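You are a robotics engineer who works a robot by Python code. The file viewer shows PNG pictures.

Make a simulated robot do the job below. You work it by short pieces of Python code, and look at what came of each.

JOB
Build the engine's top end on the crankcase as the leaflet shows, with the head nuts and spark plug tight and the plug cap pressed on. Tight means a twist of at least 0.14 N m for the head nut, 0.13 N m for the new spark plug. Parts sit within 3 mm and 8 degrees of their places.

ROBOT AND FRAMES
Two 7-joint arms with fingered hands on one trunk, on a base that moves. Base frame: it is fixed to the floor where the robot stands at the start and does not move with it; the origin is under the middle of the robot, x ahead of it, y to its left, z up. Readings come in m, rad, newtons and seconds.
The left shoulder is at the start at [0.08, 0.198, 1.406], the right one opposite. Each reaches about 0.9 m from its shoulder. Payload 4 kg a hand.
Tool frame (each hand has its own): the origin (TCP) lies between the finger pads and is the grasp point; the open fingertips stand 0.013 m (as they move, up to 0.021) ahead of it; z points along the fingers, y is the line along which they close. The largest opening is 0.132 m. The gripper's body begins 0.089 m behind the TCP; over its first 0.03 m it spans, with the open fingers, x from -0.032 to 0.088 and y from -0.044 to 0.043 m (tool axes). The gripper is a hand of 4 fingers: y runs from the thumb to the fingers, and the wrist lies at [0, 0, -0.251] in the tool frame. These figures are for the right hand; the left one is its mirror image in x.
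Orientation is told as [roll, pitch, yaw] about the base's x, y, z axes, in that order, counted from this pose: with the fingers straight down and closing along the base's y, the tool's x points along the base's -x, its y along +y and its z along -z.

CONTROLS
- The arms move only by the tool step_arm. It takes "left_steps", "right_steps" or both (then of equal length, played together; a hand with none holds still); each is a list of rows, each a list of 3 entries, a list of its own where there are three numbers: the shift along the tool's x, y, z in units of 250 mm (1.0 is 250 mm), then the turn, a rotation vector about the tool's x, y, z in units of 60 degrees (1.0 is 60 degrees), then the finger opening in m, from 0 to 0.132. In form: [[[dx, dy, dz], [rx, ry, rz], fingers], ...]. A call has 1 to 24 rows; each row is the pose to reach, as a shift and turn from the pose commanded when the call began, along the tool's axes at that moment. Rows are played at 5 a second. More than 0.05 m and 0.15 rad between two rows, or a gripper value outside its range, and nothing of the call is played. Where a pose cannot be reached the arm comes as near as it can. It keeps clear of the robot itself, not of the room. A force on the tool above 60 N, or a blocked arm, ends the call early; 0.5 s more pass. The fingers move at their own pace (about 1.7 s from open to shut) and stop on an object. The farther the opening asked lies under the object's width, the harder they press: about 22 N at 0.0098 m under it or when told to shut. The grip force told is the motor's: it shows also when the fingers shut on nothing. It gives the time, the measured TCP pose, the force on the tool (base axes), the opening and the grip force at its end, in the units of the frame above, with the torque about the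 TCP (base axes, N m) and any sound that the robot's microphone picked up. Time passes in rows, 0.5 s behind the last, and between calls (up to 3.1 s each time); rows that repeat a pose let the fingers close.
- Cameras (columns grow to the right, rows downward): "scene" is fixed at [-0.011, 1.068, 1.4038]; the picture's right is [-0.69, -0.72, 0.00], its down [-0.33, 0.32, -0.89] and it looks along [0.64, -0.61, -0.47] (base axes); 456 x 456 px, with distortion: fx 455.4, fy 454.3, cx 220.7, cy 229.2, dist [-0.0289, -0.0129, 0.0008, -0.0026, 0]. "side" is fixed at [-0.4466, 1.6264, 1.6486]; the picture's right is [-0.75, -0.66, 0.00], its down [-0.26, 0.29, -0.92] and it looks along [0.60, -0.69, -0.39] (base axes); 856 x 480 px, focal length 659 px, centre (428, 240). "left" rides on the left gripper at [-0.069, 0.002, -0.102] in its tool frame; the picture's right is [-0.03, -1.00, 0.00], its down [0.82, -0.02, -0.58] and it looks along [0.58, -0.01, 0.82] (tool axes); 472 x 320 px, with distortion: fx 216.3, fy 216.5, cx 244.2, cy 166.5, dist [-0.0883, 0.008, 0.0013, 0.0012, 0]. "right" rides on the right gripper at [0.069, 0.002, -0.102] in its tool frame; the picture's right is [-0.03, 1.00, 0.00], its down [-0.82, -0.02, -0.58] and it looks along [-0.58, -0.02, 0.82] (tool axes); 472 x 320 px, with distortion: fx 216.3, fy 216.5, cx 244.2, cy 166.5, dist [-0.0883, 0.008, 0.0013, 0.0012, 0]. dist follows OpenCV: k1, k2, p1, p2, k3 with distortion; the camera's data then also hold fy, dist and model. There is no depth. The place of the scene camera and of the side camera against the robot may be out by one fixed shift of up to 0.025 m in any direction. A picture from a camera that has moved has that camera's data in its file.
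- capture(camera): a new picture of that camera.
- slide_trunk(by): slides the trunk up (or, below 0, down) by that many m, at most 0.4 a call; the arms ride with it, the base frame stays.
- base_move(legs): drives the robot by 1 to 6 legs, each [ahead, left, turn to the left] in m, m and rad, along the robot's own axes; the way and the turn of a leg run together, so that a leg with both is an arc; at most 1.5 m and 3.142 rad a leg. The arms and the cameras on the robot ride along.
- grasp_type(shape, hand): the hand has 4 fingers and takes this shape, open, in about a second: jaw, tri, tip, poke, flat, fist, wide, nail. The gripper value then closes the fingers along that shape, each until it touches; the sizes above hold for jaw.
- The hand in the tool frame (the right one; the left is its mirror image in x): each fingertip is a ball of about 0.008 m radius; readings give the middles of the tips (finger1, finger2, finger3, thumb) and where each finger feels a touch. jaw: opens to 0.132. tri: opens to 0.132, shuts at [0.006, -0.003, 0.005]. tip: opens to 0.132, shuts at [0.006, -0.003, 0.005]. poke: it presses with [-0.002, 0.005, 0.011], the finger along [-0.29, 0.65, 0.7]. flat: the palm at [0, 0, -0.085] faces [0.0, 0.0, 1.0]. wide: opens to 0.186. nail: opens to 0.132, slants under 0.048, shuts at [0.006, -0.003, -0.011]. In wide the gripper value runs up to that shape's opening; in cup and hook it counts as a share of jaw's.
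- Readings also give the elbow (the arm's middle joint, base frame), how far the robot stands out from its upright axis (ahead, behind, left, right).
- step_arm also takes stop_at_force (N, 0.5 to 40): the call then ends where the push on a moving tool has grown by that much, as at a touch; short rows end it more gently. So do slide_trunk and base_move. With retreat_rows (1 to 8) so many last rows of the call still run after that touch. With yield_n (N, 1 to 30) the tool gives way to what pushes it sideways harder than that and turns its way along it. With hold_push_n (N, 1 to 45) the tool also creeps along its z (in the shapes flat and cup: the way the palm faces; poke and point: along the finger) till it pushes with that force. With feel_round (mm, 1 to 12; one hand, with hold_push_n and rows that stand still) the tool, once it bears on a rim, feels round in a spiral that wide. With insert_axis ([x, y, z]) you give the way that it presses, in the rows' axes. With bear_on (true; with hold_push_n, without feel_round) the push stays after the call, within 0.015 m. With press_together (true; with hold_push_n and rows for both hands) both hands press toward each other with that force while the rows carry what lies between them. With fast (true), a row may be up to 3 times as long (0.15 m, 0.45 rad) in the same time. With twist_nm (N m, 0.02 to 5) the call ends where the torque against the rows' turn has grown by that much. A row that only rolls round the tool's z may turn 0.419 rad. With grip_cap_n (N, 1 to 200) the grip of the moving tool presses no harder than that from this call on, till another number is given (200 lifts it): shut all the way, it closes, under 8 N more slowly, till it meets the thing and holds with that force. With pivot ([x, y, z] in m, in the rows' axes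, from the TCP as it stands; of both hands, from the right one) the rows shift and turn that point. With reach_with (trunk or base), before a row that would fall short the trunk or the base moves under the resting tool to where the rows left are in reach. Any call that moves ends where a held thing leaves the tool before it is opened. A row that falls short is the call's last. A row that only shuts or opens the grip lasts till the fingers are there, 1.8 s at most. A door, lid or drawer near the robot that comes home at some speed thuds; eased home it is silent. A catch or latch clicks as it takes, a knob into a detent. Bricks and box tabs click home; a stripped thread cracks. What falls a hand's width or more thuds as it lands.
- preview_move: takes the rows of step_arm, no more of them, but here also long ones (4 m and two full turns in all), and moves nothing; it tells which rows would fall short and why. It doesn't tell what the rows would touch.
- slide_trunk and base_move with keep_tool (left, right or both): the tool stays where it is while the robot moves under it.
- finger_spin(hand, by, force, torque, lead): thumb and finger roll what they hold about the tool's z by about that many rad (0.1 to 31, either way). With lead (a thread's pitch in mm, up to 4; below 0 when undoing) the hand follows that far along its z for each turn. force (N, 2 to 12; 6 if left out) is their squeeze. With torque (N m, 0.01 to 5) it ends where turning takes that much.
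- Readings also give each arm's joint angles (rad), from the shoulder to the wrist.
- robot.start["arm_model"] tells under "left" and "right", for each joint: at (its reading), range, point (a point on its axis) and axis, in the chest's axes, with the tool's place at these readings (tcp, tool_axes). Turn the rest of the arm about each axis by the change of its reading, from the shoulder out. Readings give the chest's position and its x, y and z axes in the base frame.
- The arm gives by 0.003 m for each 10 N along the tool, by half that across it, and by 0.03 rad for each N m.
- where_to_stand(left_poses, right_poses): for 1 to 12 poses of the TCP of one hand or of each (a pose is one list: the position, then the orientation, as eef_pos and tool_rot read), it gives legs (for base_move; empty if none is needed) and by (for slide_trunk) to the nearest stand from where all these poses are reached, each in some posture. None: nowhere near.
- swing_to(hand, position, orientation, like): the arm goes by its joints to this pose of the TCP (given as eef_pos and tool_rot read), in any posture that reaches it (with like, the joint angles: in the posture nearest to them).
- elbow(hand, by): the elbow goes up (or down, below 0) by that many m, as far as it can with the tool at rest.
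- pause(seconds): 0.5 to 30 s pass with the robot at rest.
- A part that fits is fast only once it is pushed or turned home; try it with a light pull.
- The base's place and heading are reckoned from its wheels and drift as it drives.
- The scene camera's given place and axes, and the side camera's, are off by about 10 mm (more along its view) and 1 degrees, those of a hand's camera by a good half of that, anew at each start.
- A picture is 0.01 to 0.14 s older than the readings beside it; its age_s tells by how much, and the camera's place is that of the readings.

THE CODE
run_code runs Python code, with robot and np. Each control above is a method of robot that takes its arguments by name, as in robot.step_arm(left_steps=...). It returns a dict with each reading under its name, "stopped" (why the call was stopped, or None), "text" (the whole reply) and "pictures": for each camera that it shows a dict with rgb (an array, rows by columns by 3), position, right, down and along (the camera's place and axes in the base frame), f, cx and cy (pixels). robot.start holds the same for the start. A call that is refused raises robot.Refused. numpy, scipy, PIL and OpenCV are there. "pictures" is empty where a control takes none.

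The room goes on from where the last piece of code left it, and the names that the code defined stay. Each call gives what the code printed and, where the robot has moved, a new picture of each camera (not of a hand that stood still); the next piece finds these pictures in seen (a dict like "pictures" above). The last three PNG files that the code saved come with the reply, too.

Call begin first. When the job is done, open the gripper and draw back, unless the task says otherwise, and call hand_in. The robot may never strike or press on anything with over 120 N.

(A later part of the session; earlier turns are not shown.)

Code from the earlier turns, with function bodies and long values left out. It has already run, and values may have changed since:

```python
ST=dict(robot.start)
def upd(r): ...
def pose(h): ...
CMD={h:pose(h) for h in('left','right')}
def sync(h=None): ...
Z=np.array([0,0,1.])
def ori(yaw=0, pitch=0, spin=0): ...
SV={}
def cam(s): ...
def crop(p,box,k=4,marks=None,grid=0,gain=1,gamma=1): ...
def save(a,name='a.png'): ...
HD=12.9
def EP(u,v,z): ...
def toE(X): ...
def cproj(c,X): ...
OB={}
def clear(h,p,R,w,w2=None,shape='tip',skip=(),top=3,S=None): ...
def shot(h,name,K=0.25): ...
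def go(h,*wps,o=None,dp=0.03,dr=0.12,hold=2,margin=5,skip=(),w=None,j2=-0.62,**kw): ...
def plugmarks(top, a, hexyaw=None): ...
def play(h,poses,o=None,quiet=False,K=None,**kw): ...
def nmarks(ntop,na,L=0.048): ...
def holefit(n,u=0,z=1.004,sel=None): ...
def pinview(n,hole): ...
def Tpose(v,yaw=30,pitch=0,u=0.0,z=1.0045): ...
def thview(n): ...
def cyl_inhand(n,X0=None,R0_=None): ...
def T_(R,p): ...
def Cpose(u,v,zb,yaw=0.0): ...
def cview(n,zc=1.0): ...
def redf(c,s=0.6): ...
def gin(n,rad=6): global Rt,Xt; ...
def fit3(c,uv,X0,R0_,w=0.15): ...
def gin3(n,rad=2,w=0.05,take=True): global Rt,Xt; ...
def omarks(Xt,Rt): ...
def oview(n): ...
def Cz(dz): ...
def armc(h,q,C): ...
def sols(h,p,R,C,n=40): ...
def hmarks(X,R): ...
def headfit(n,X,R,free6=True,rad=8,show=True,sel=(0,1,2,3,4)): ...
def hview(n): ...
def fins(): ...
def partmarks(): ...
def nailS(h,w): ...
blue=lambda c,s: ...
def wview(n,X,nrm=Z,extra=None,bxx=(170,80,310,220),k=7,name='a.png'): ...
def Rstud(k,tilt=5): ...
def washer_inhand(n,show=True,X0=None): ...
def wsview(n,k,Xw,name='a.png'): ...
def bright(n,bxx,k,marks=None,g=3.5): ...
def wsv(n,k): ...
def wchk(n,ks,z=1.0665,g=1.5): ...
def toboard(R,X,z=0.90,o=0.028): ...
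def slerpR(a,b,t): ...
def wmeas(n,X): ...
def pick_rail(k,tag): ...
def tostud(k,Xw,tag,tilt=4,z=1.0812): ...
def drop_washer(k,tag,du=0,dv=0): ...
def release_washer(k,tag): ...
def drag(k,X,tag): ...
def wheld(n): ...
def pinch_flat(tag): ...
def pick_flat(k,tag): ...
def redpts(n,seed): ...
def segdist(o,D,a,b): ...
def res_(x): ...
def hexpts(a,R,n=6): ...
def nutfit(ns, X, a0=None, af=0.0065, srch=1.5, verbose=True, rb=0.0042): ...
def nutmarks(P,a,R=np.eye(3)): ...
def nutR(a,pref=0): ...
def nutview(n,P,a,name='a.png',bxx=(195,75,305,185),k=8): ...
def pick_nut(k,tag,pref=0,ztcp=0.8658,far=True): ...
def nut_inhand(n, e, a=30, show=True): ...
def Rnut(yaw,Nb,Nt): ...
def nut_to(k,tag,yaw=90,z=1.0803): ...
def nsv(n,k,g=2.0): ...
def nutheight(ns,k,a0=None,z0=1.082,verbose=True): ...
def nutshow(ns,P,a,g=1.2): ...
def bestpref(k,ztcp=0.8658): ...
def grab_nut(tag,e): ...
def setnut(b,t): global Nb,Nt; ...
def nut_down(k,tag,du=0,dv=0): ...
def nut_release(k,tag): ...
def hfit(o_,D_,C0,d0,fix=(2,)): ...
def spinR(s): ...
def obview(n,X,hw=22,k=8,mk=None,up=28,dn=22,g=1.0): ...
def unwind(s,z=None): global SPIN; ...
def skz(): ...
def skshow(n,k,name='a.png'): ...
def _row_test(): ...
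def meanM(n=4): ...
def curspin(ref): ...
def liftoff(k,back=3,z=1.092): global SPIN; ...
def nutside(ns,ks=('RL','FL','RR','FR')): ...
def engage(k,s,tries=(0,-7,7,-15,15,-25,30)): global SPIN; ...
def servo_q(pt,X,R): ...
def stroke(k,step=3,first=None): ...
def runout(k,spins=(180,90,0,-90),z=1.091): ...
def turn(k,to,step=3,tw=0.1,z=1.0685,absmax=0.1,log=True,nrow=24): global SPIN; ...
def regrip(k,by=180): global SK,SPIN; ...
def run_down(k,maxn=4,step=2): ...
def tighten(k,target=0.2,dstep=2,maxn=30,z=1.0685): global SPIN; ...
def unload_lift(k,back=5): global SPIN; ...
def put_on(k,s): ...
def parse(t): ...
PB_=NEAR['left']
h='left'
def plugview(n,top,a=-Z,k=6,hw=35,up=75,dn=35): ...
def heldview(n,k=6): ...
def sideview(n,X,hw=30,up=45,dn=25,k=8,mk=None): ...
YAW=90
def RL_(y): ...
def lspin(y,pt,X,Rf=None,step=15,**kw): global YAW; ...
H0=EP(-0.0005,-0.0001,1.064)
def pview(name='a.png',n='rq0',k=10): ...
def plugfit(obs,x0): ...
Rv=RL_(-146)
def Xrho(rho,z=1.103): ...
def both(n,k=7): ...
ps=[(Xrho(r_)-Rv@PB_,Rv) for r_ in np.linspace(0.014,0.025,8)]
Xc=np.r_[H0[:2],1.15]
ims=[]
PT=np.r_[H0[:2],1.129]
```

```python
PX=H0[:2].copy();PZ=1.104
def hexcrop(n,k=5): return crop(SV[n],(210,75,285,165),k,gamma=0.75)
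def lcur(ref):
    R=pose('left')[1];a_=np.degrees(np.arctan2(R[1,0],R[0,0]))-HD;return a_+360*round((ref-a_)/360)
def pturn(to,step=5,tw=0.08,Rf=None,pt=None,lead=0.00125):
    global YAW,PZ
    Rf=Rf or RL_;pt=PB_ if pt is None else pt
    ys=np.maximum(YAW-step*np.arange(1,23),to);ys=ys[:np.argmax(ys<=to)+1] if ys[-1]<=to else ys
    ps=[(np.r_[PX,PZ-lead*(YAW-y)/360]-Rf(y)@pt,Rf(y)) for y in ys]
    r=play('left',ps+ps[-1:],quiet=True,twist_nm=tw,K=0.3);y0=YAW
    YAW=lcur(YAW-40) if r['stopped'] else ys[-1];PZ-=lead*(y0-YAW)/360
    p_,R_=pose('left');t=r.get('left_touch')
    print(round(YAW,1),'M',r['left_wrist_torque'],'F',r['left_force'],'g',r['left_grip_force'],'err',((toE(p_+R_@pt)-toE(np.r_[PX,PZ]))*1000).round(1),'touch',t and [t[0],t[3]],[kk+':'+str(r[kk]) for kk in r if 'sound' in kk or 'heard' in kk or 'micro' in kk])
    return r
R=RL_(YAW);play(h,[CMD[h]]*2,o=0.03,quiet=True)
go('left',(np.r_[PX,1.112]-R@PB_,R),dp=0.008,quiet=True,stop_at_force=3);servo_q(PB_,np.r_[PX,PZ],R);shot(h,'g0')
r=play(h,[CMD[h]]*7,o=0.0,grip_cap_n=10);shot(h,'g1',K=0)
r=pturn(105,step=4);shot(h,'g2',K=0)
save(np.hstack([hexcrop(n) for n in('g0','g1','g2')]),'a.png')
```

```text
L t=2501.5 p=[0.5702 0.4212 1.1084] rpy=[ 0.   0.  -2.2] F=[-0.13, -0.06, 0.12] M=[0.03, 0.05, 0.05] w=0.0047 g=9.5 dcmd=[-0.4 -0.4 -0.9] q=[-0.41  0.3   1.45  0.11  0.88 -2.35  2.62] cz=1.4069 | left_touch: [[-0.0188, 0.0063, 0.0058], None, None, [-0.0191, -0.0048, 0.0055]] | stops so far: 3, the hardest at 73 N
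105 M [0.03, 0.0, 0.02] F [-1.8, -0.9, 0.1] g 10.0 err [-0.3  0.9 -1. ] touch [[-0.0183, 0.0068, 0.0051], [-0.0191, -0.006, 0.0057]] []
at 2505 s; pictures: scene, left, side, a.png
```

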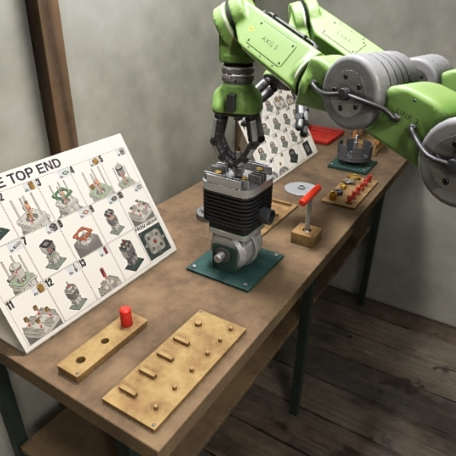

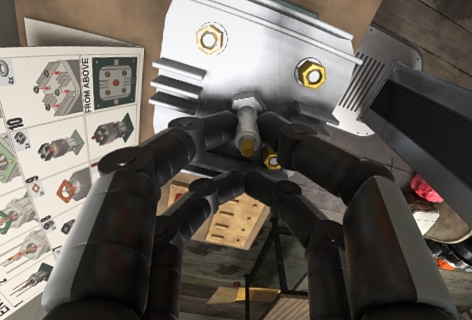

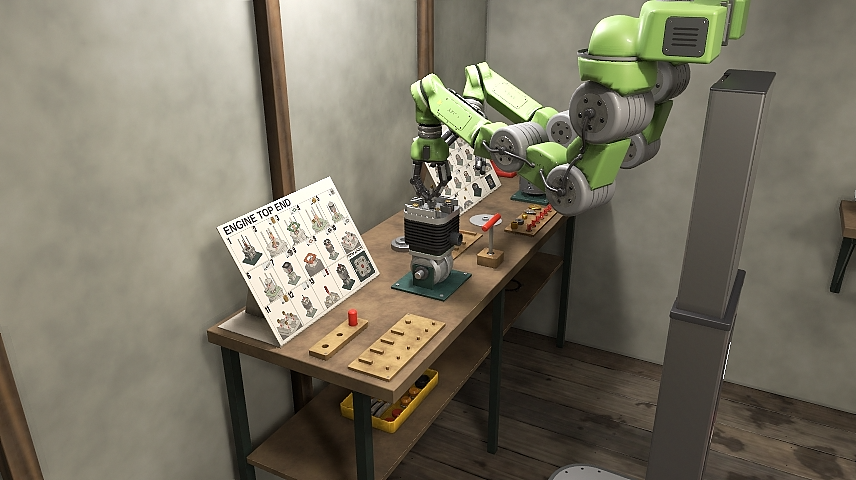

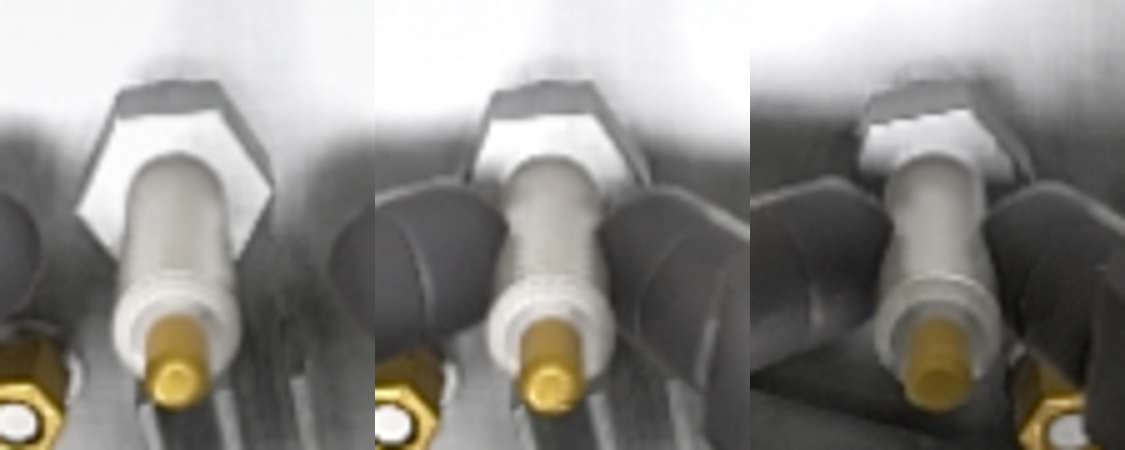

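```python
ns=[]
for y in(20,-65,-150):
    r=pturn(y,step=4);shot(h,f'g{y}',K=0);ns.append(f'g{y}')
    if r['stopped'] or not r.get('left_touch'):break
save(np.hstack([hexcrop(n) for n in ns]),'a.png');print(ST['left_joint angles'])
shot('right','r8');save(sideview('r8',EP(0,0,1.064),up=65,dn=14,hw=32,k=9,mk=plugmarks(PT,-Z)),'b.png')
```

```text
20 M [0.02, -0.02, -0.01] F [-0.5, 1.5, -0.3] g 9.9 err [0.7 1.1 0.3] touch [[-0.0198, 0.0067, 0.0052], [-0.0187, -0.0052, 0.0048]] []
-65 M [0.03, 0.0, -0.02] F [0.8, 0.9, 0.7] g 10.4 err [ 0.6  0.6 -0.4] touch [[-0.0196, 0.0073, 0.0051], [-0.0177, -0.0054, 0.0047]] []
-150 M [0.03, -0.01, -0.01] F [1.1, -1.1, -0.6] g 9.9 err [ 0.4 -1.2 -0.8] touch [[-0.019, 0.0073, 0.0051], [-0.018, -0.0056, 0.0044]] []
[-0.435, 0.351, 0.925, 0.744, 1.162, -2.714, -2.56]
at 2520 s; pictures: scene, left, side, a.png, b.png
```

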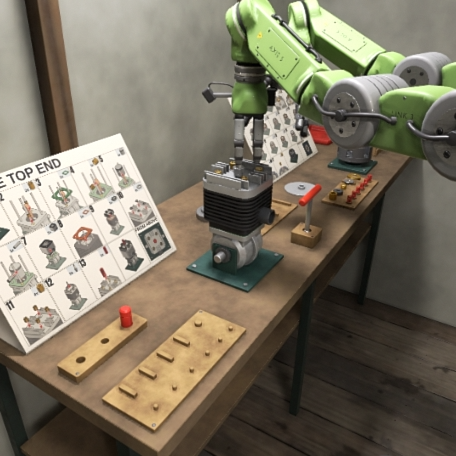

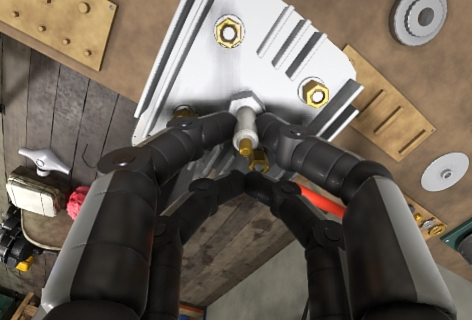

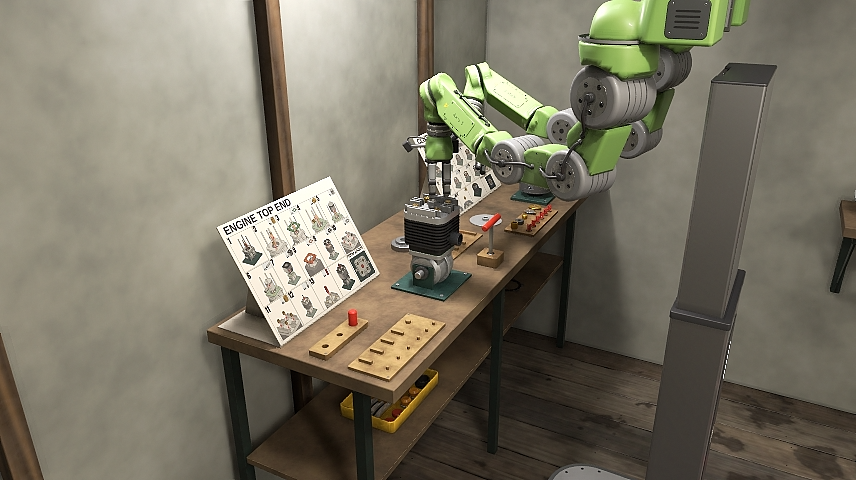

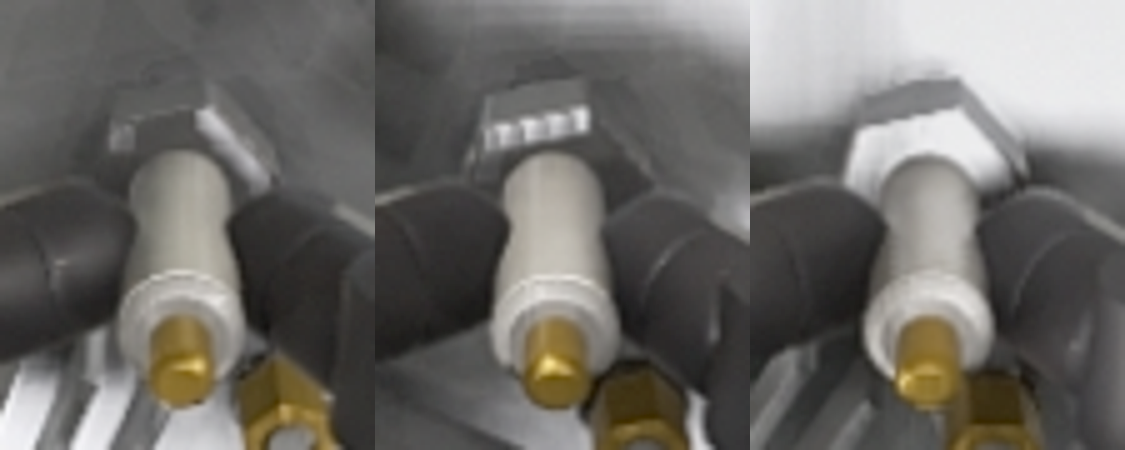

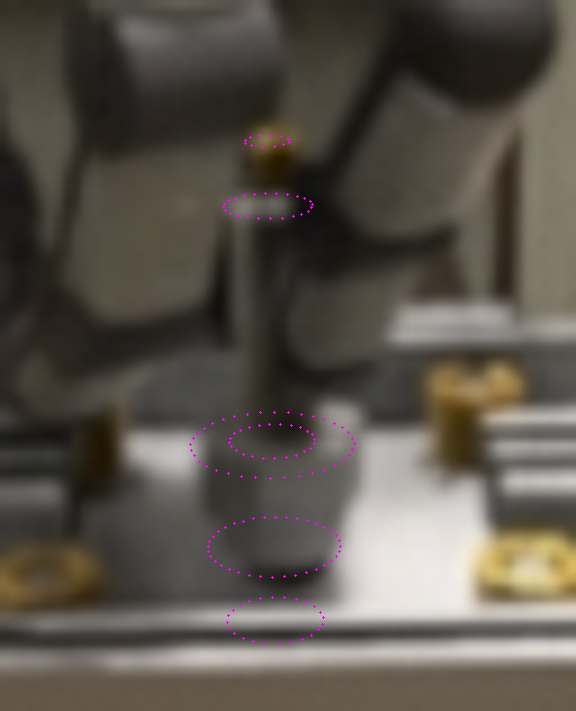

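```python
def pregrip(cap=10,y0=165):
    sync('left');play(h,[CMD[h]]*4,o=0.034,quiet=True)
    lspin(y0,PB_,np.r_[PX,PZ],step=8);R=RL_(YAW);servo_q(PB_,np.r_[PX,PZ],R)
    r=play(h,[CMD[h]]*7,o=0.0,grip_cap_n=cap,quiet=True);t=r.get('left_touch');print('grip',r['left_grip_force'],r['left_force'],t and [t[0],t[3]]);return bool(t and t[0] and t[3])
def pstroke(tag,ys=(85,5,-75,-150),tw=0.08):
    shot(h,tag+'s',K=0);ns=[tag+'s']
    for y in ys:
        r=pturn(y,step=4,tw=tw);shot(h,tag+str(y),K=0);ns.append(tag+str(y));t=r.get('left_touch')
        if r['stopped'] or not(t and t[0] and t[3]) or r['left_wrist_torque'][2]>0.08:break
    save(np.hstack([hexcrop(n,3) for n in ns]),'a.png')
    shot('right','r8');save(sideview('r8',EP(0,0,1.064),up=65,dn=14,hw=32,k=7,mk=plugmarks(PT,-Z)),'b.png')
if pregrip():pstroke('k2')
```

```text
grip 10.0 [-0.2, 0.0, -0.7] [[-0.0189, 0.0061, 0.0051], [-0.0178, -0.0052, 0.0056]]
85 M [0.02, 0.02, 0.02] F [0.7, 1.8, -0.6] g 10.3 err [ 0.6 -0.1 -0.8] touch [[-0.0192, 0.0061, 0.0058], [-0.0176, -0.0068, 0.0048]] []
5 M [0.01, -0.03, -0.02] F [-1.3, 1.4, 0.6] g 9.6 err [-0.8  1.   0.5] touch [[-0.02, 0.0065, 0.005], [-0.0182, -0.0062, 0.0051]] []
-75 M [-0.02, 0.0, 0.01] F [0.4, 1.0, 0.4] g 10.6 err [-1.3 -0.2  1.2] touch [[-0.019, 0.0047, 0.0053], [-0.0176, -0.0065, 0.0056]] []
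-150 M [-0.01, -0.01, 0.06] F [-0.1, 1.9, 1.0] g 10.0 err [-1.2  0.6  0.5] touch [[-0.018, 0.0057, 0.0053], [-0.019, -0.0068, 0.0048]] []
at 2556 s; pictures: scene, side, a.png, b.png
```

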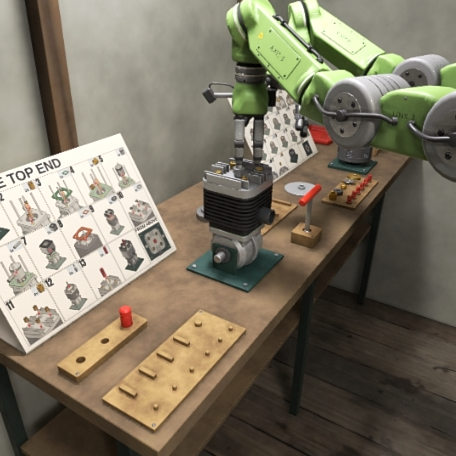

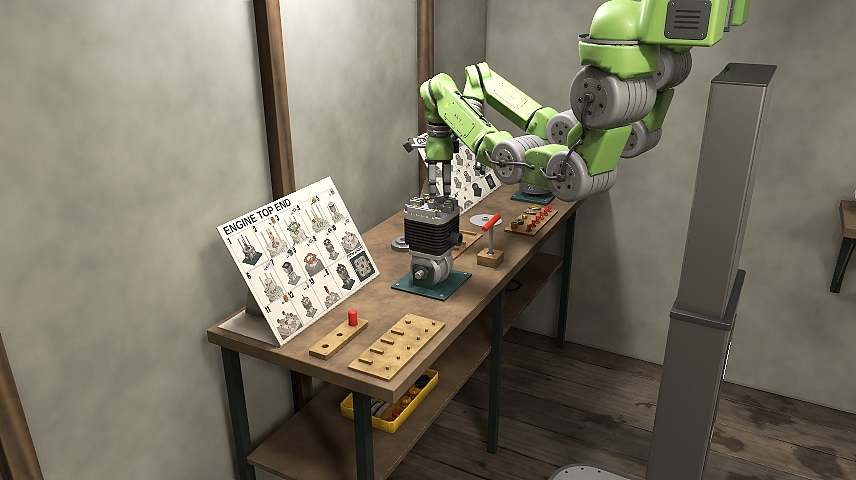

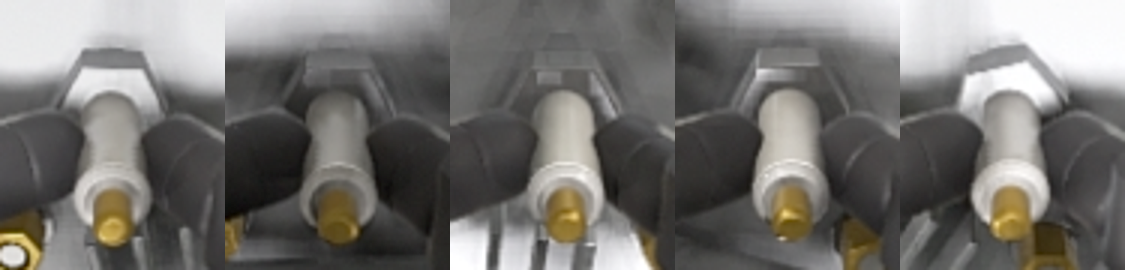

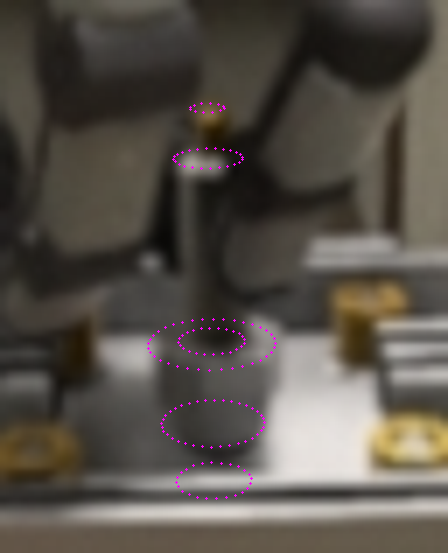

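```python
def axM(n=6):
    M=[];F=[]
    for i in range(n):
        r=upd(robot.pause(seconds=0.5));M.append(r['left_wrist_torque']);F.append(r.get('left_mean force',r['left_force']))
    M=np.mean(M,0);F=np.mean(F,0);p_=pose('left')[0];d=p_-np.r_[PX,p_[2]]
    return round(float(M[2]+np.cross(d,F)[2]),3),M.round(3),F.round(2)
print(axM(8))
sync('left');play(h,[CMD[h]]*4,o=0.034,quiet=True);print('open',axM(8))
shot(h,'o2',K=0);shot('right','r9');a1=sideview('r9',EP(0,0,1.064),up=65,dn=14,hw=32,k=9,mk=plugmarks(PT,-Z));save(a1,'b.png')
```

```text
(0.031, array([-0.053,  0.08 ,  0.06 ]), array([-0.4 ,  1.88, -5.07]))
open (0.004, array([0.009, 0.012, 0.004]), array([ 0.03, -0.02, -0.04]))
at 2567 s; pictures: scene, left, side, b.png
```

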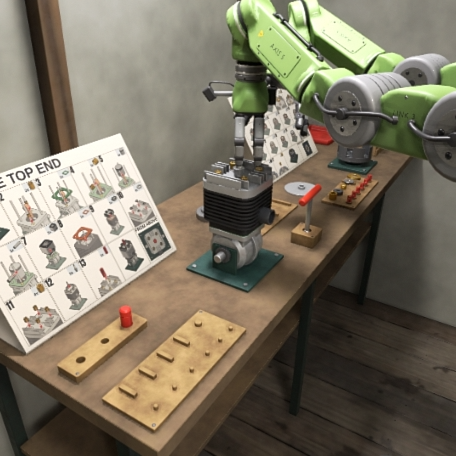

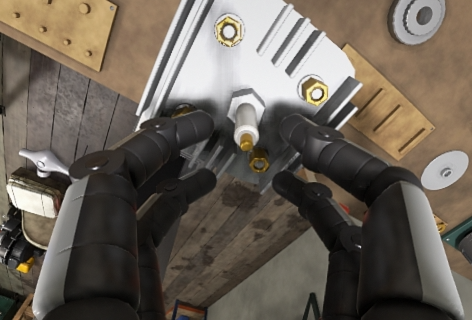

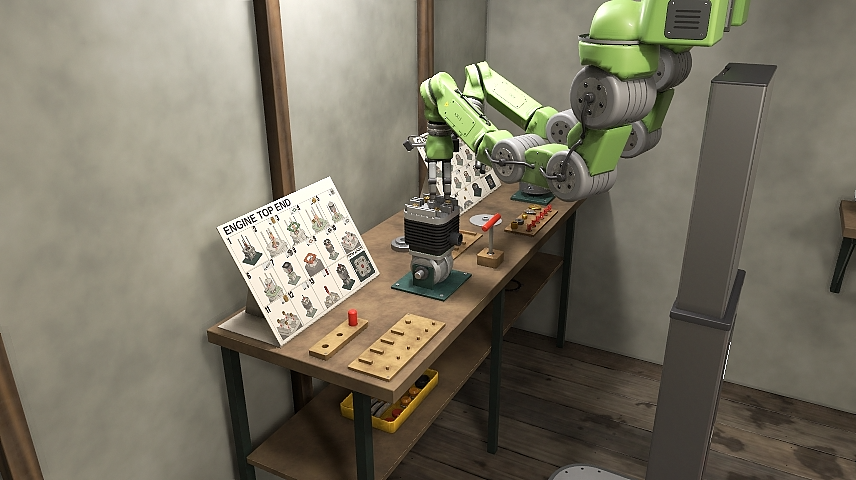

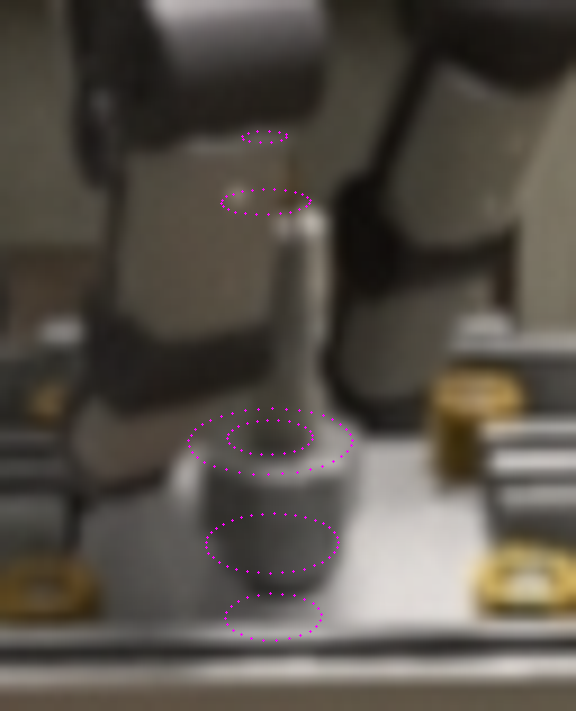

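```python
def pstroke(tag,ys,tw=0.1,lim=0.08,step=4):
    shot(h,tag+'s',K=0);ns=[tag+'s']
    for y in ys:
        r=pturn(y,step=step,tw=tw);t=r.get('left_touch');m=axM(2);print('   axis',m);shot(h,tag+str(y),K=0);ns.append(tag+str(y))
        if r['stopped'] or not(t and t[0] and t[3]) or m[0]>lim:break
    save(np.hstack([hexcrop(n,3) for n in ns[-6:]]),'a.png')
if pregrip(cap=16):pstroke('k3',(125,85,45,5,-35,-75,-115,-150))
```

```text
grip 16.1 [1.8, -0.2, -2.1] [[-0.0175, 0.0069, 0.0035], [-0.0178, -0.0047, 0.0049]]
125 M [0.05, 0.05, -0.01] F [-0.5, 0.1, -3.6] g 16.4 err [ 0.7 -0.2 -0.5] touch [[-0.0179, 0.006, 0.0047], [-0.0182, -0.005, 0.0048]] []
   axis (0.025, array([0.05 , 0.065, 0.01 ]), array([-0.66, -0.54, -3.93]))
85 M [0.15, 0.03, -0.03] F [-2.5, -0.3, -4.8] g 16.2 err [ 1.1  0.6 -2. ] touch [[-0.0177, 0.0058, 0.0051], [-0.0189, -0.0053, 0.0047]] []
   axis (0.033, array([ 0.125,  0.025, -0.005]), array([-2.01, -0.29, -4.15]))
45 M [0.11, -0.04, 0.0] F [-1.0, -1.4, -4.8] g 15.8 err [ 0.4 -0.  -0.3] touch [[-0.019, 0.0066, 0.0054], [-0.0177, -0.006, 0.0042]] []
   axis (0.026, array([ 0.09 , -0.065,  0.02 ]), array([-1.25, -1.39, -4.11]))
5 M [0.04, -0.14, -0.02] F [-3.3, 0.8, -4.8] g 15.9 err [-0.6  0.7 -0. ] touch [[-0.0182, 0.0068, 0.0052], [-0.0178, -0.0063, 0.0054]] []
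   axis (0.029, array([ 0.07, -0.12, -0.01]), array([-3.08,  1.26, -4.06]))
-35 M [0.0, -0.11, 0.02] F [-2.2, 1.8, -3.5] g 16.7 err [-1.1  1.1 -0.3] touch [[-0.0179, 0.0062, 0.0055], [-0.0175, -0.0056, 0.0048]] []
   axis (0.027, array([-0.03, -0.09,  0.01]), array([-1.98,  1.87, -3.64]))
-75 M [-0.06, -0.05, 0.03] F [-1.8, 1.8, -2.6] g 16.3 err [ 0.5  2.  -0.3] touch [[-0.0187, 0.0063, 0.0047], [-0.0181, -0.0066, 0.005]] []
   axis (0.025, array([-0.065, -0.035,  0.035]), array([-1.9 ,  1.98, -3.28]))
-115 M [-0.1, 0.04, 0.01] F [0.3, 3.0, -4.5] g 15.5 err [0.6 0.4 0.8] touch [[-0.0194, 0.0062, 0.0043], [-0.0181, -0.0053, 0.0047]] []
   axis (0.027, array([-0.16,  0.05,  0.03]), array([ 0.46,  3.24, -6.46]))
-150 M [-0.12, 0.12, 0.05] F [1.2, 2.3, -5.8] g 15.9 err [ 1.7 -0.1  2.3] touch [[-0.0185, 0.007, 0.0055], [-0.0182, -0.005, 0.0046]] []
   axis (0.021, array([-0.09 ,  0.1  ,  0.035]), array([ 1.12,  2.41, -5.28]))
at 2612 s; pictures: scene, left, side, a.png
```

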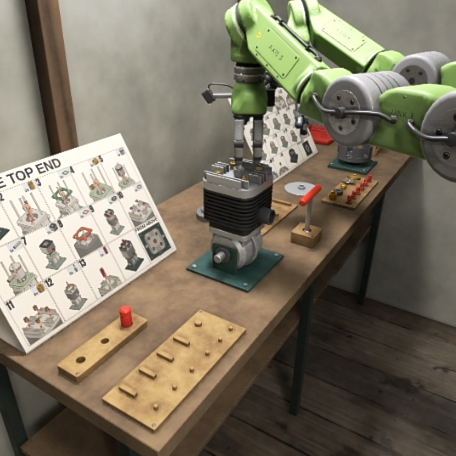

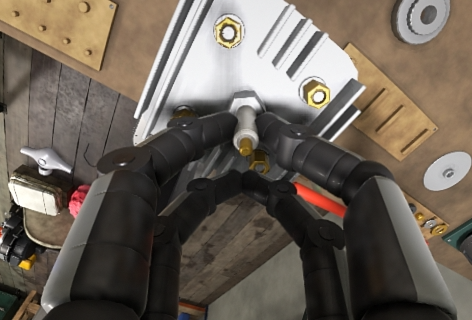

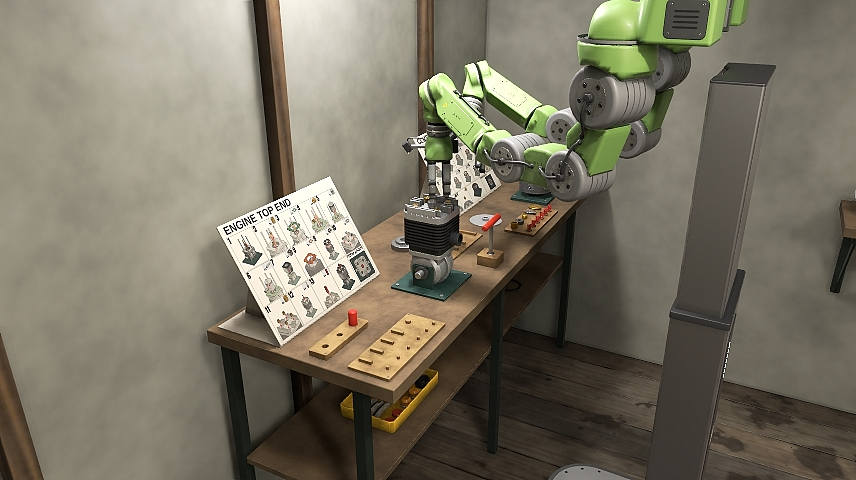

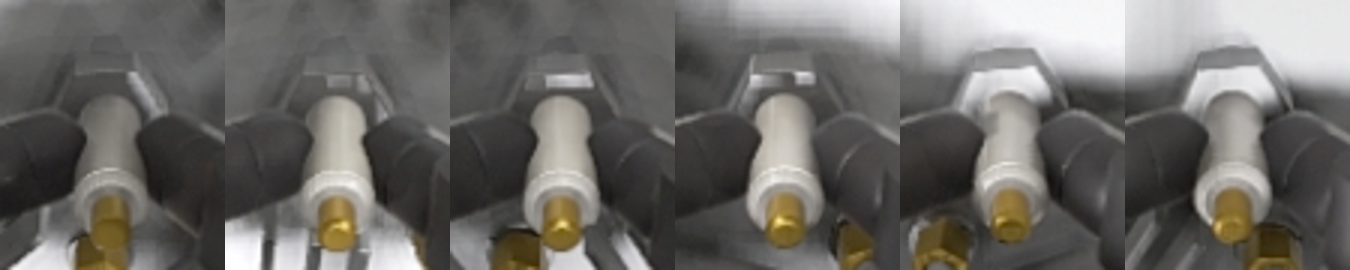

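```python
if pregrip(cap=16):
    PZ-=0.0007
    pstroke('k4',(125,85,45,5,-35,-75,-115,-150),lim=0.06)
shot('right','r9');a1=sideview('r9',EP(0,0,1.064),up=65,dn=14,hw=32,k=7,mk=plugmarks(PT,-Z));save(a1,'b.png')
```

```text
grip 15.8 [-0.2, -0.7, -0.6] [[-0.0194, 0.0064, 0.005], [-0.0181, -0.005, 0.0046]]
125 M [0.02, 0.04, -0.05] F [-4.0, -0.3, -0.8] g 16.0 err [ 0.4 -0.4 -1.3] touch [[-0.0192, 0.0061, 0.0047], [-0.0183, -0.005, 0.0057]] []
   axis (0.011, array([-0.035,  0.035, -0.035]), array([-3.58, -0.31, -0.16]))
85 M [0.03, 0.03, -0.06] F [-2.8, -0.1, 0.2] g 15.8 err [ 0.4  0.7 -1.1] touch [[-0.0197, 0.0064, 0.0047], [-0.0181, -0.0053, 0.0052]] []
   axis (0.035, array([ 0.04 ,  0.05 , -0.035]), array([-3.9 ,  0.89, -0.11]))
45 M [0.06, 0.02, -0.02] F [-2.1, 0.7, -0.3] g 15.6 err [ 0.9  2.2 -0.6] touch [[-0.0194, 0.0074, 0.0048], [-0.0192, -0.0044, 0.0051]] []
   axis (0.023, array([ 0.035,  0.01 , -0.015]), array([-1.11,  1.9 , -0.17]))
5 M [0.06, -0.06, -0.04] F [0.8, 3.4, -0.4] g 16.1 err [ 1.1  1.4 -0.4] touch [[-0.0189, 0.0069, 0.004], [-0.0175, -0.005, 0.0045]] []
   axis (0.025, array([ 0.045, -0.03 , -0.02 ]), array([ 1.36,  3.04, -0.01]))
-35 M [0.02, -0.06, -0.04] F [1.2, 2.9, -0.1] g 16.1 err [1.1 0.1 0.5] touch [[-0.0194, 0.0068, 0.0056], [-0.0179, -0.0059, 0.0049]] []
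   axis (0.019, array([ 0.015, -0.05 , -0.06 ]), array([ 2.23,  3.64, -0.08]))
-75 M [-0.02, -0.07, -0.07] F [3.8, 2.5, 0.4] g 16.6 err [ 0.4 -0.2 -0. ] touch [[-0.0194, 0.0057, 0.0043], [-0.0176, -0.0063, 0.0047]] []
   axis (0.013, array([-0.035, -0.065, -0.07 ]), array([3.56, 3.  , 0.11]))
-115 M [-0.03, -0.03, -0.05] F [3.7, 2.1, 0.0] g 15.9 err [ 0.  -0.6  0.7] touch [[-0.0184, 0.0064, 0.0041], [-0.0175, -0.0058, 0.005]] []
   axis (0.017, array([-0.1  , -0.005, -0.045]), array([ 3.86,  2.38, -2.52]))
-150 M [-0.1, 0.06, 0.03] F [1.6, 2.2, -4.6] g 16.2 err [ 1.5 -0.7  0.4] touch [[-0.0196, 0.0071, 0.0053], [-0.0183, -0.005, 0.0048]] []
   axis (0.019, array([-0.095,  0.11 ,  0.01 ]), array([ 2.31,  1.76, -4.27]))
at 2658 s; pictures: scene, right, side, a.png, b.png
```

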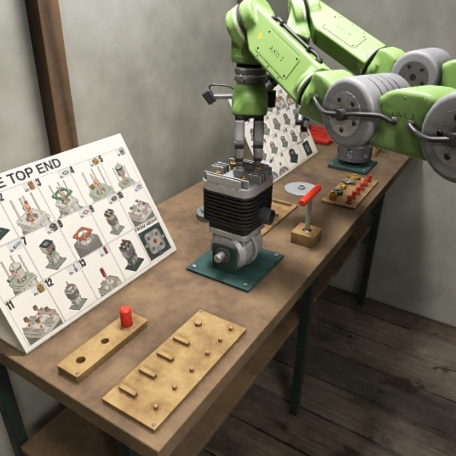

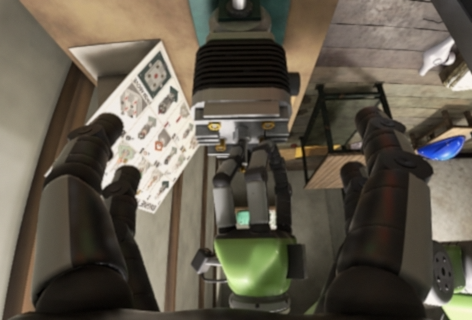

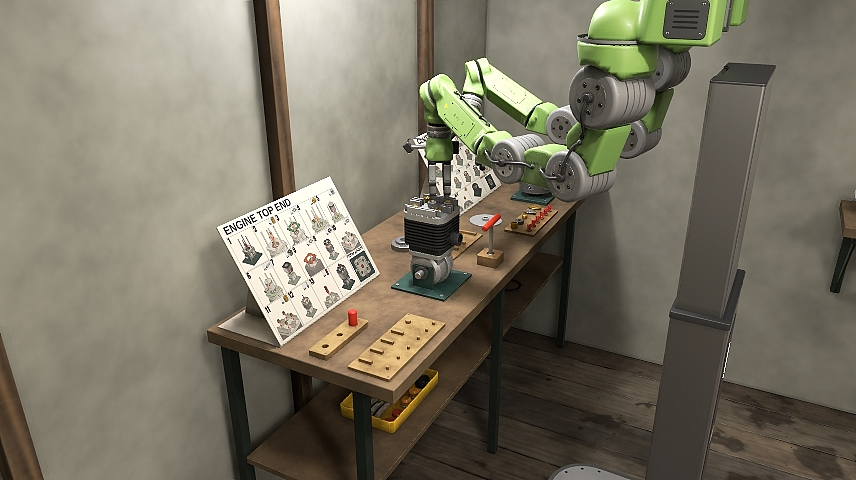

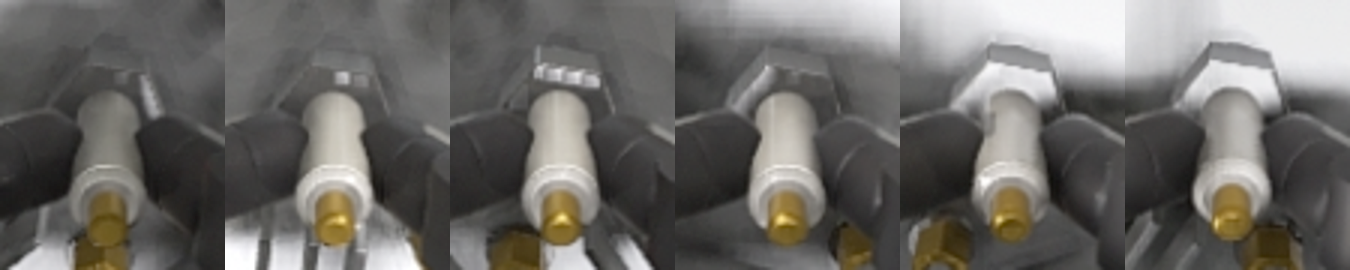

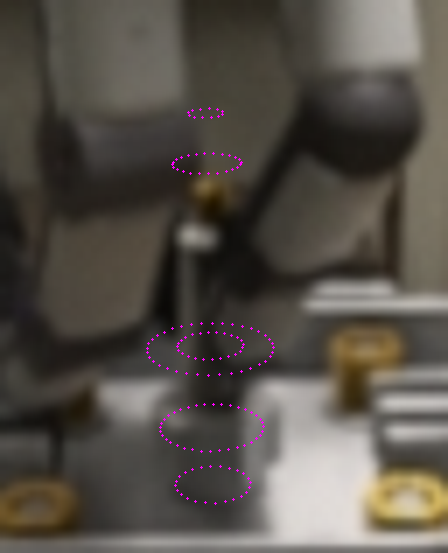

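```python
if pregrip(cap=16):
    PZ-=0.0004
    pstroke('k5',(135,105,75,45,15,-15,-45,-75,-105,-130,-150),lim=0.055)
sync('right');shot('right','r9');print(toE(pose('right')[0]),PZ);a1=sideview('r9',EP(0,0,1.064),up=65,dn=14,hw=32,k=7,mk=plugmarks(PT,-Z));save(a1,'b.png')
```

```text
grip 16.1 [-0.1, -0.8, 0.3] [[-0.0198, 0.0064, 0.0049], [-0.0176, -0.0051, 0.005]]
135 M [0.03, 0.04, 0.03] F [-0.7, 1.6, -0.5] g 16.0 err [ 0.4  0.6 -0.6] touch [[-0.0189, 0.0076, 0.0053], [-0.0184, -0.0051, 0.0052]] []
   axis (-0.006, array([ 0.005,  0.035, -0.005]), array([-1.33,  1.02, -0.26]))
105 M [0.05, 0.02, 0.03] F [-1.6, 1.6, 0.3] g 16.5 err [-0.1  0.4  1. ] touch [[-0.0191, 0.0072, 0.0053], [-0.0177, -0.0053, 0.0046]] []
   axis (0.017, array([0.015, 0.015, 0.02 ]), array([-0.79,  1.87,  0.16]))
75 M [-0.01, -0.02, 0.01] F [1.0, 1.2, 0.2] g 15.7 err [0.7 0.5 0. ] touch [[-0.019, 0.0075, 0.0046], [-0.018, -0.0053, 0.0048]] []
   axis (0.047, array([0.04 , 0.005, 0.05 ]), array([0.3 , 1.73, 0.2 ]))
45 M [-0.02, 0.02, -0.01] F [0.4, 3.9, 1.7] g 15.8 err [-0.9  0.5 -1.3] touch [[-0.0189, 0.0054, 0.0047], [-0.0172, -0.0049, 0.0053]] []
   axis (0.008, array([-0.02 ,  0.02 , -0.015]), array([0.42, 3.43, 1.54]))
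15 M [0.02, -0.03, 0.0] F [-0.2, 1.7, 0.7] g 16.3 err [0.4 1.3 0.3] touch [[-0.0192, 0.0059, 0.0049], [-0.0181, -0.0061, 0.0046]] []
   axis (0.016, array([ 0.025, -0.015, -0.02 ]), array([0.09, 2.3 , 0.04]))
-15 M [0.06, -0.01, 0.0] F [-0.1, 3.0, -0.3] g 15.9 err [ 1.1 -0.1  0.3] touch [[-0.0191, 0.006, 0.0054], [-0.0183, -0.0067, 0.0054]] []
   axis (0.037, array([ 0.035,  0.015, -0.01 ]), array([1.16, 2.46, 0.11]))
-45 M [0.05, -0.02, -0.01] F [3.5, 3.3, -0.1] g 16.7 err [ 0.7  0.2 -0.1] touch [[-0.0189, 0.0059, 0.0048], [-0.0188, -0.0058, 0.005]] []
   axis (0.079, array([ 0.035, -0.04 , -0.005]), array([2.94, 3.56, 0.05]))
[ 0.0007 -0.1353  1.1574] 1.0977958333333335
at 2695 s; pictures: scene, left, side, a.png, b.png
```

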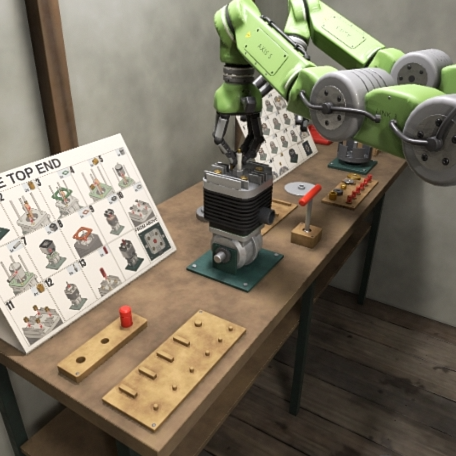

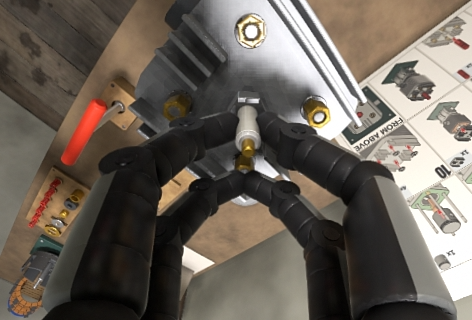

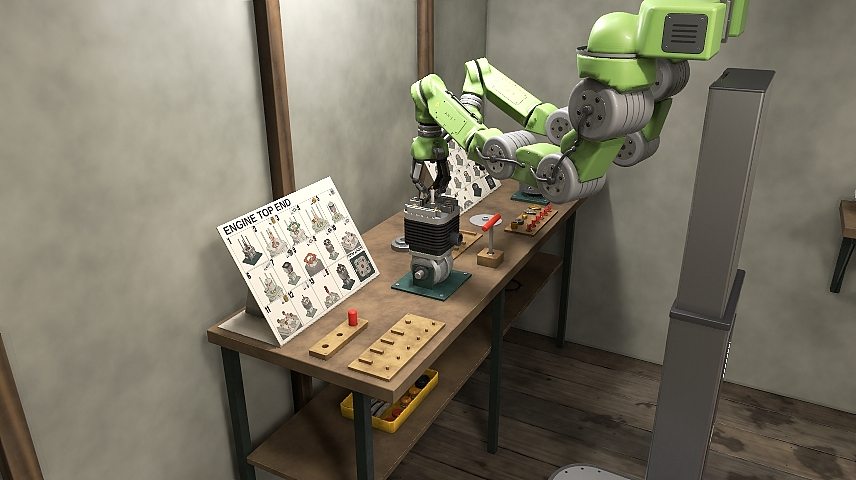

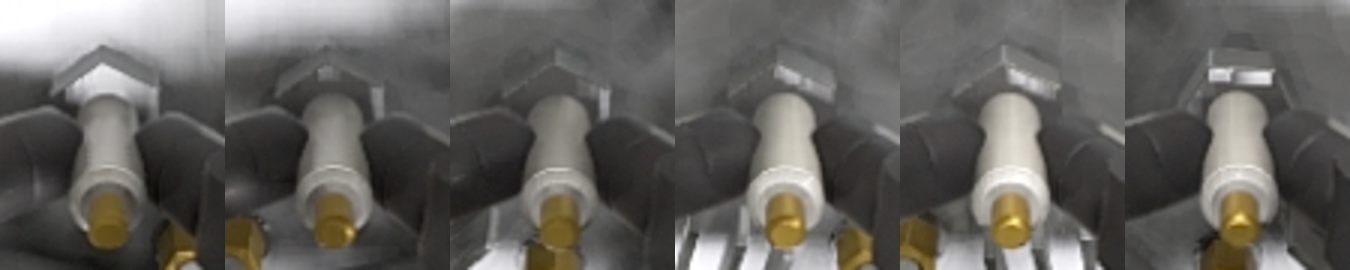

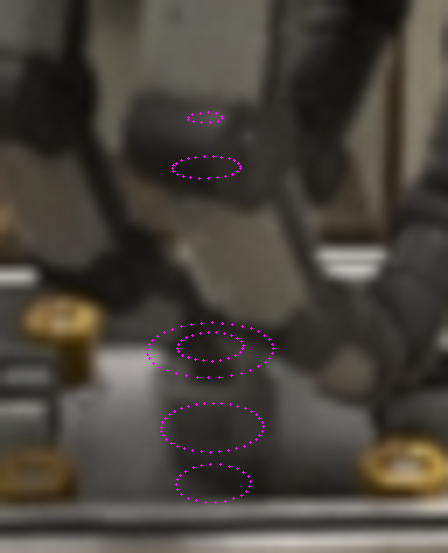

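```python
print(axM(6))
sync('left');play(h,[CMD[h]]*4,o=0.034,quiet=True)
R=RL_(YAW);go('left',(np.r_[PX,1.15]-R@PB_,R),dp=0.01,quiet=True)
print({k_:(toE(OB[k_][1]).round(4),OB[k_][2:]) for k_ in('fin0','fin2','fin3','nutRL','head')})
def RT(y,t=30):return ori(y,t,-180)
for t in(25,30,35):
  for z in(1.075,1.077):
    out=[]
    for y in range(60,-70,-10):
        R=RT(y,t);c=clear('left',np.r_[PX,z]-R@PB_,R,0.0,w2=0.021,shape='jaw',skip=('head','cyl'),top=1)[0];out.append(f'{y}:{c[0]}{c[1][-3:]}')
    print(t,z,' '.join(out))
Xc=np.r_[PX,1.15];PT=np.r_[PX,1.124];ims=[]
for y in(-45,0,42):
    lspin(y,PB_,Xc,step=8);shot('left',f'u{y}');shot('left',f'u{y}');c=cam(f'u{y}');u_=cproj(c,PT-Z*0.03)[0]
    ims.append(crop(SV[f'u{y}'],(u_[0]-22,u_[1]-28,u_[0]+22,u_[1]+30),9,grid=5,gamma=0.7,marks=cproj(c,plugmarks(PT,-Z))))
save(np.hstack(ims),'a.png')
sync('right');shot('right','r9');shot('right','r9');a1=sideview('r9',EP(0,0,1.064),up=65,dn=14,hw=32,k=9,mk=plugmarks(PT,-Z));save(a1,'b.png')
```

```text
(0.095, array([ 0.032, -0.025,  0.01 ]), array([ 3.07,  3.67, -0.1 ]))
{'fin0': (array([-0.    ,  0.048 ,  1.0705]), (array([0.052 , 0.0013, 0.0105]), 12.9)), 'fin2': (array([0.    , 0.0575, 1.0705]), (array([0.039 , 0.0013, 0.0105]), 12.9)), 'fin3': (array([-0.    , -0.0575,  1.0705]), (array([0.039 , 0.0013, 0.0105]), 12.9)), 'nutRL': (array([0.0314, 0.0317, 1.0737]), (array([0., 0., 1.]), 0.0075, np.float64(0.008664834474420346))), 'head': (array([0.    , 0.    , 1.0562]), (array([0.0605, 0.0605, 0.0082]), 12.9))}
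25 1.075 60:-6.0tRR 50:-5.8tRR 40:-2.4tRR 30:-0.3tFL 20:0.6tFL 10:1.4in4 0:1.4in4 -10:1.4in4 -20:-1.8tFR -30:-3.8tFR -40:-3.7tFR -50:-2.0tRR -60:-3.8in5
25 1.077 60:-4.0tRR 50:-3.9tRR 40:-1.3tRR 30:1.2tFL 20:1.9tFL 10:3.4in4 0:3.4in4 -10:3.0tRR -20:-0.2tFR -30:-1.9tFR -40:-1.9tFR -50:-0.3tRR -60:-2.2in5
30 1.075 60:-6.6tRR 50:-6.1tRR 40:-1.8tRR 30:-1.0tFL 20:-0.6tFL 10:1.9tFL 0:4.2in4 -10:1.8tFR -20:-2.9tFR -30:-4.4tFR -40:-4.2tFR -50:-2.1in5 -60:-4.4in5
30 1.077 60:-4.6tRR 50:-4.4tRR 40:-0.9tRR 30:0.5tFL 20:0.8tFL 10:2.9tFL 0:5.5in1 -10:2.8tFR -20:-1.3tFR -30:-2.6tFR -40:-2.3tFR -50:-0.7in5 -60:-2.7in5
35 1.075 60:-7.4tRR 50:-6.2tRR 40:-1.1tRR 30:-1.5tFL 20:-1.7tFL 10:0.4tFL 0:3.7tFL -10:0.5tFR -20:-4.1tFR -30:-5.1tFR -40:-4.7tFR -50:-3.0in5 -60:-5.0in5
35 1.077 60:-5.4tRR 50:-4.7tRR 40:-0.4tRR 30:-0.2tFL 20:-0.4tFL 10:1.5tFL 0:5.0in1 -10:1.5tFR -20:-2.4tFR -30:-3.3tFR -40:-2.8tFR -50:-1.6in5 -60:-3.2in5
at 2707 s; pictures: scene, left, side, a.png, b.png
```

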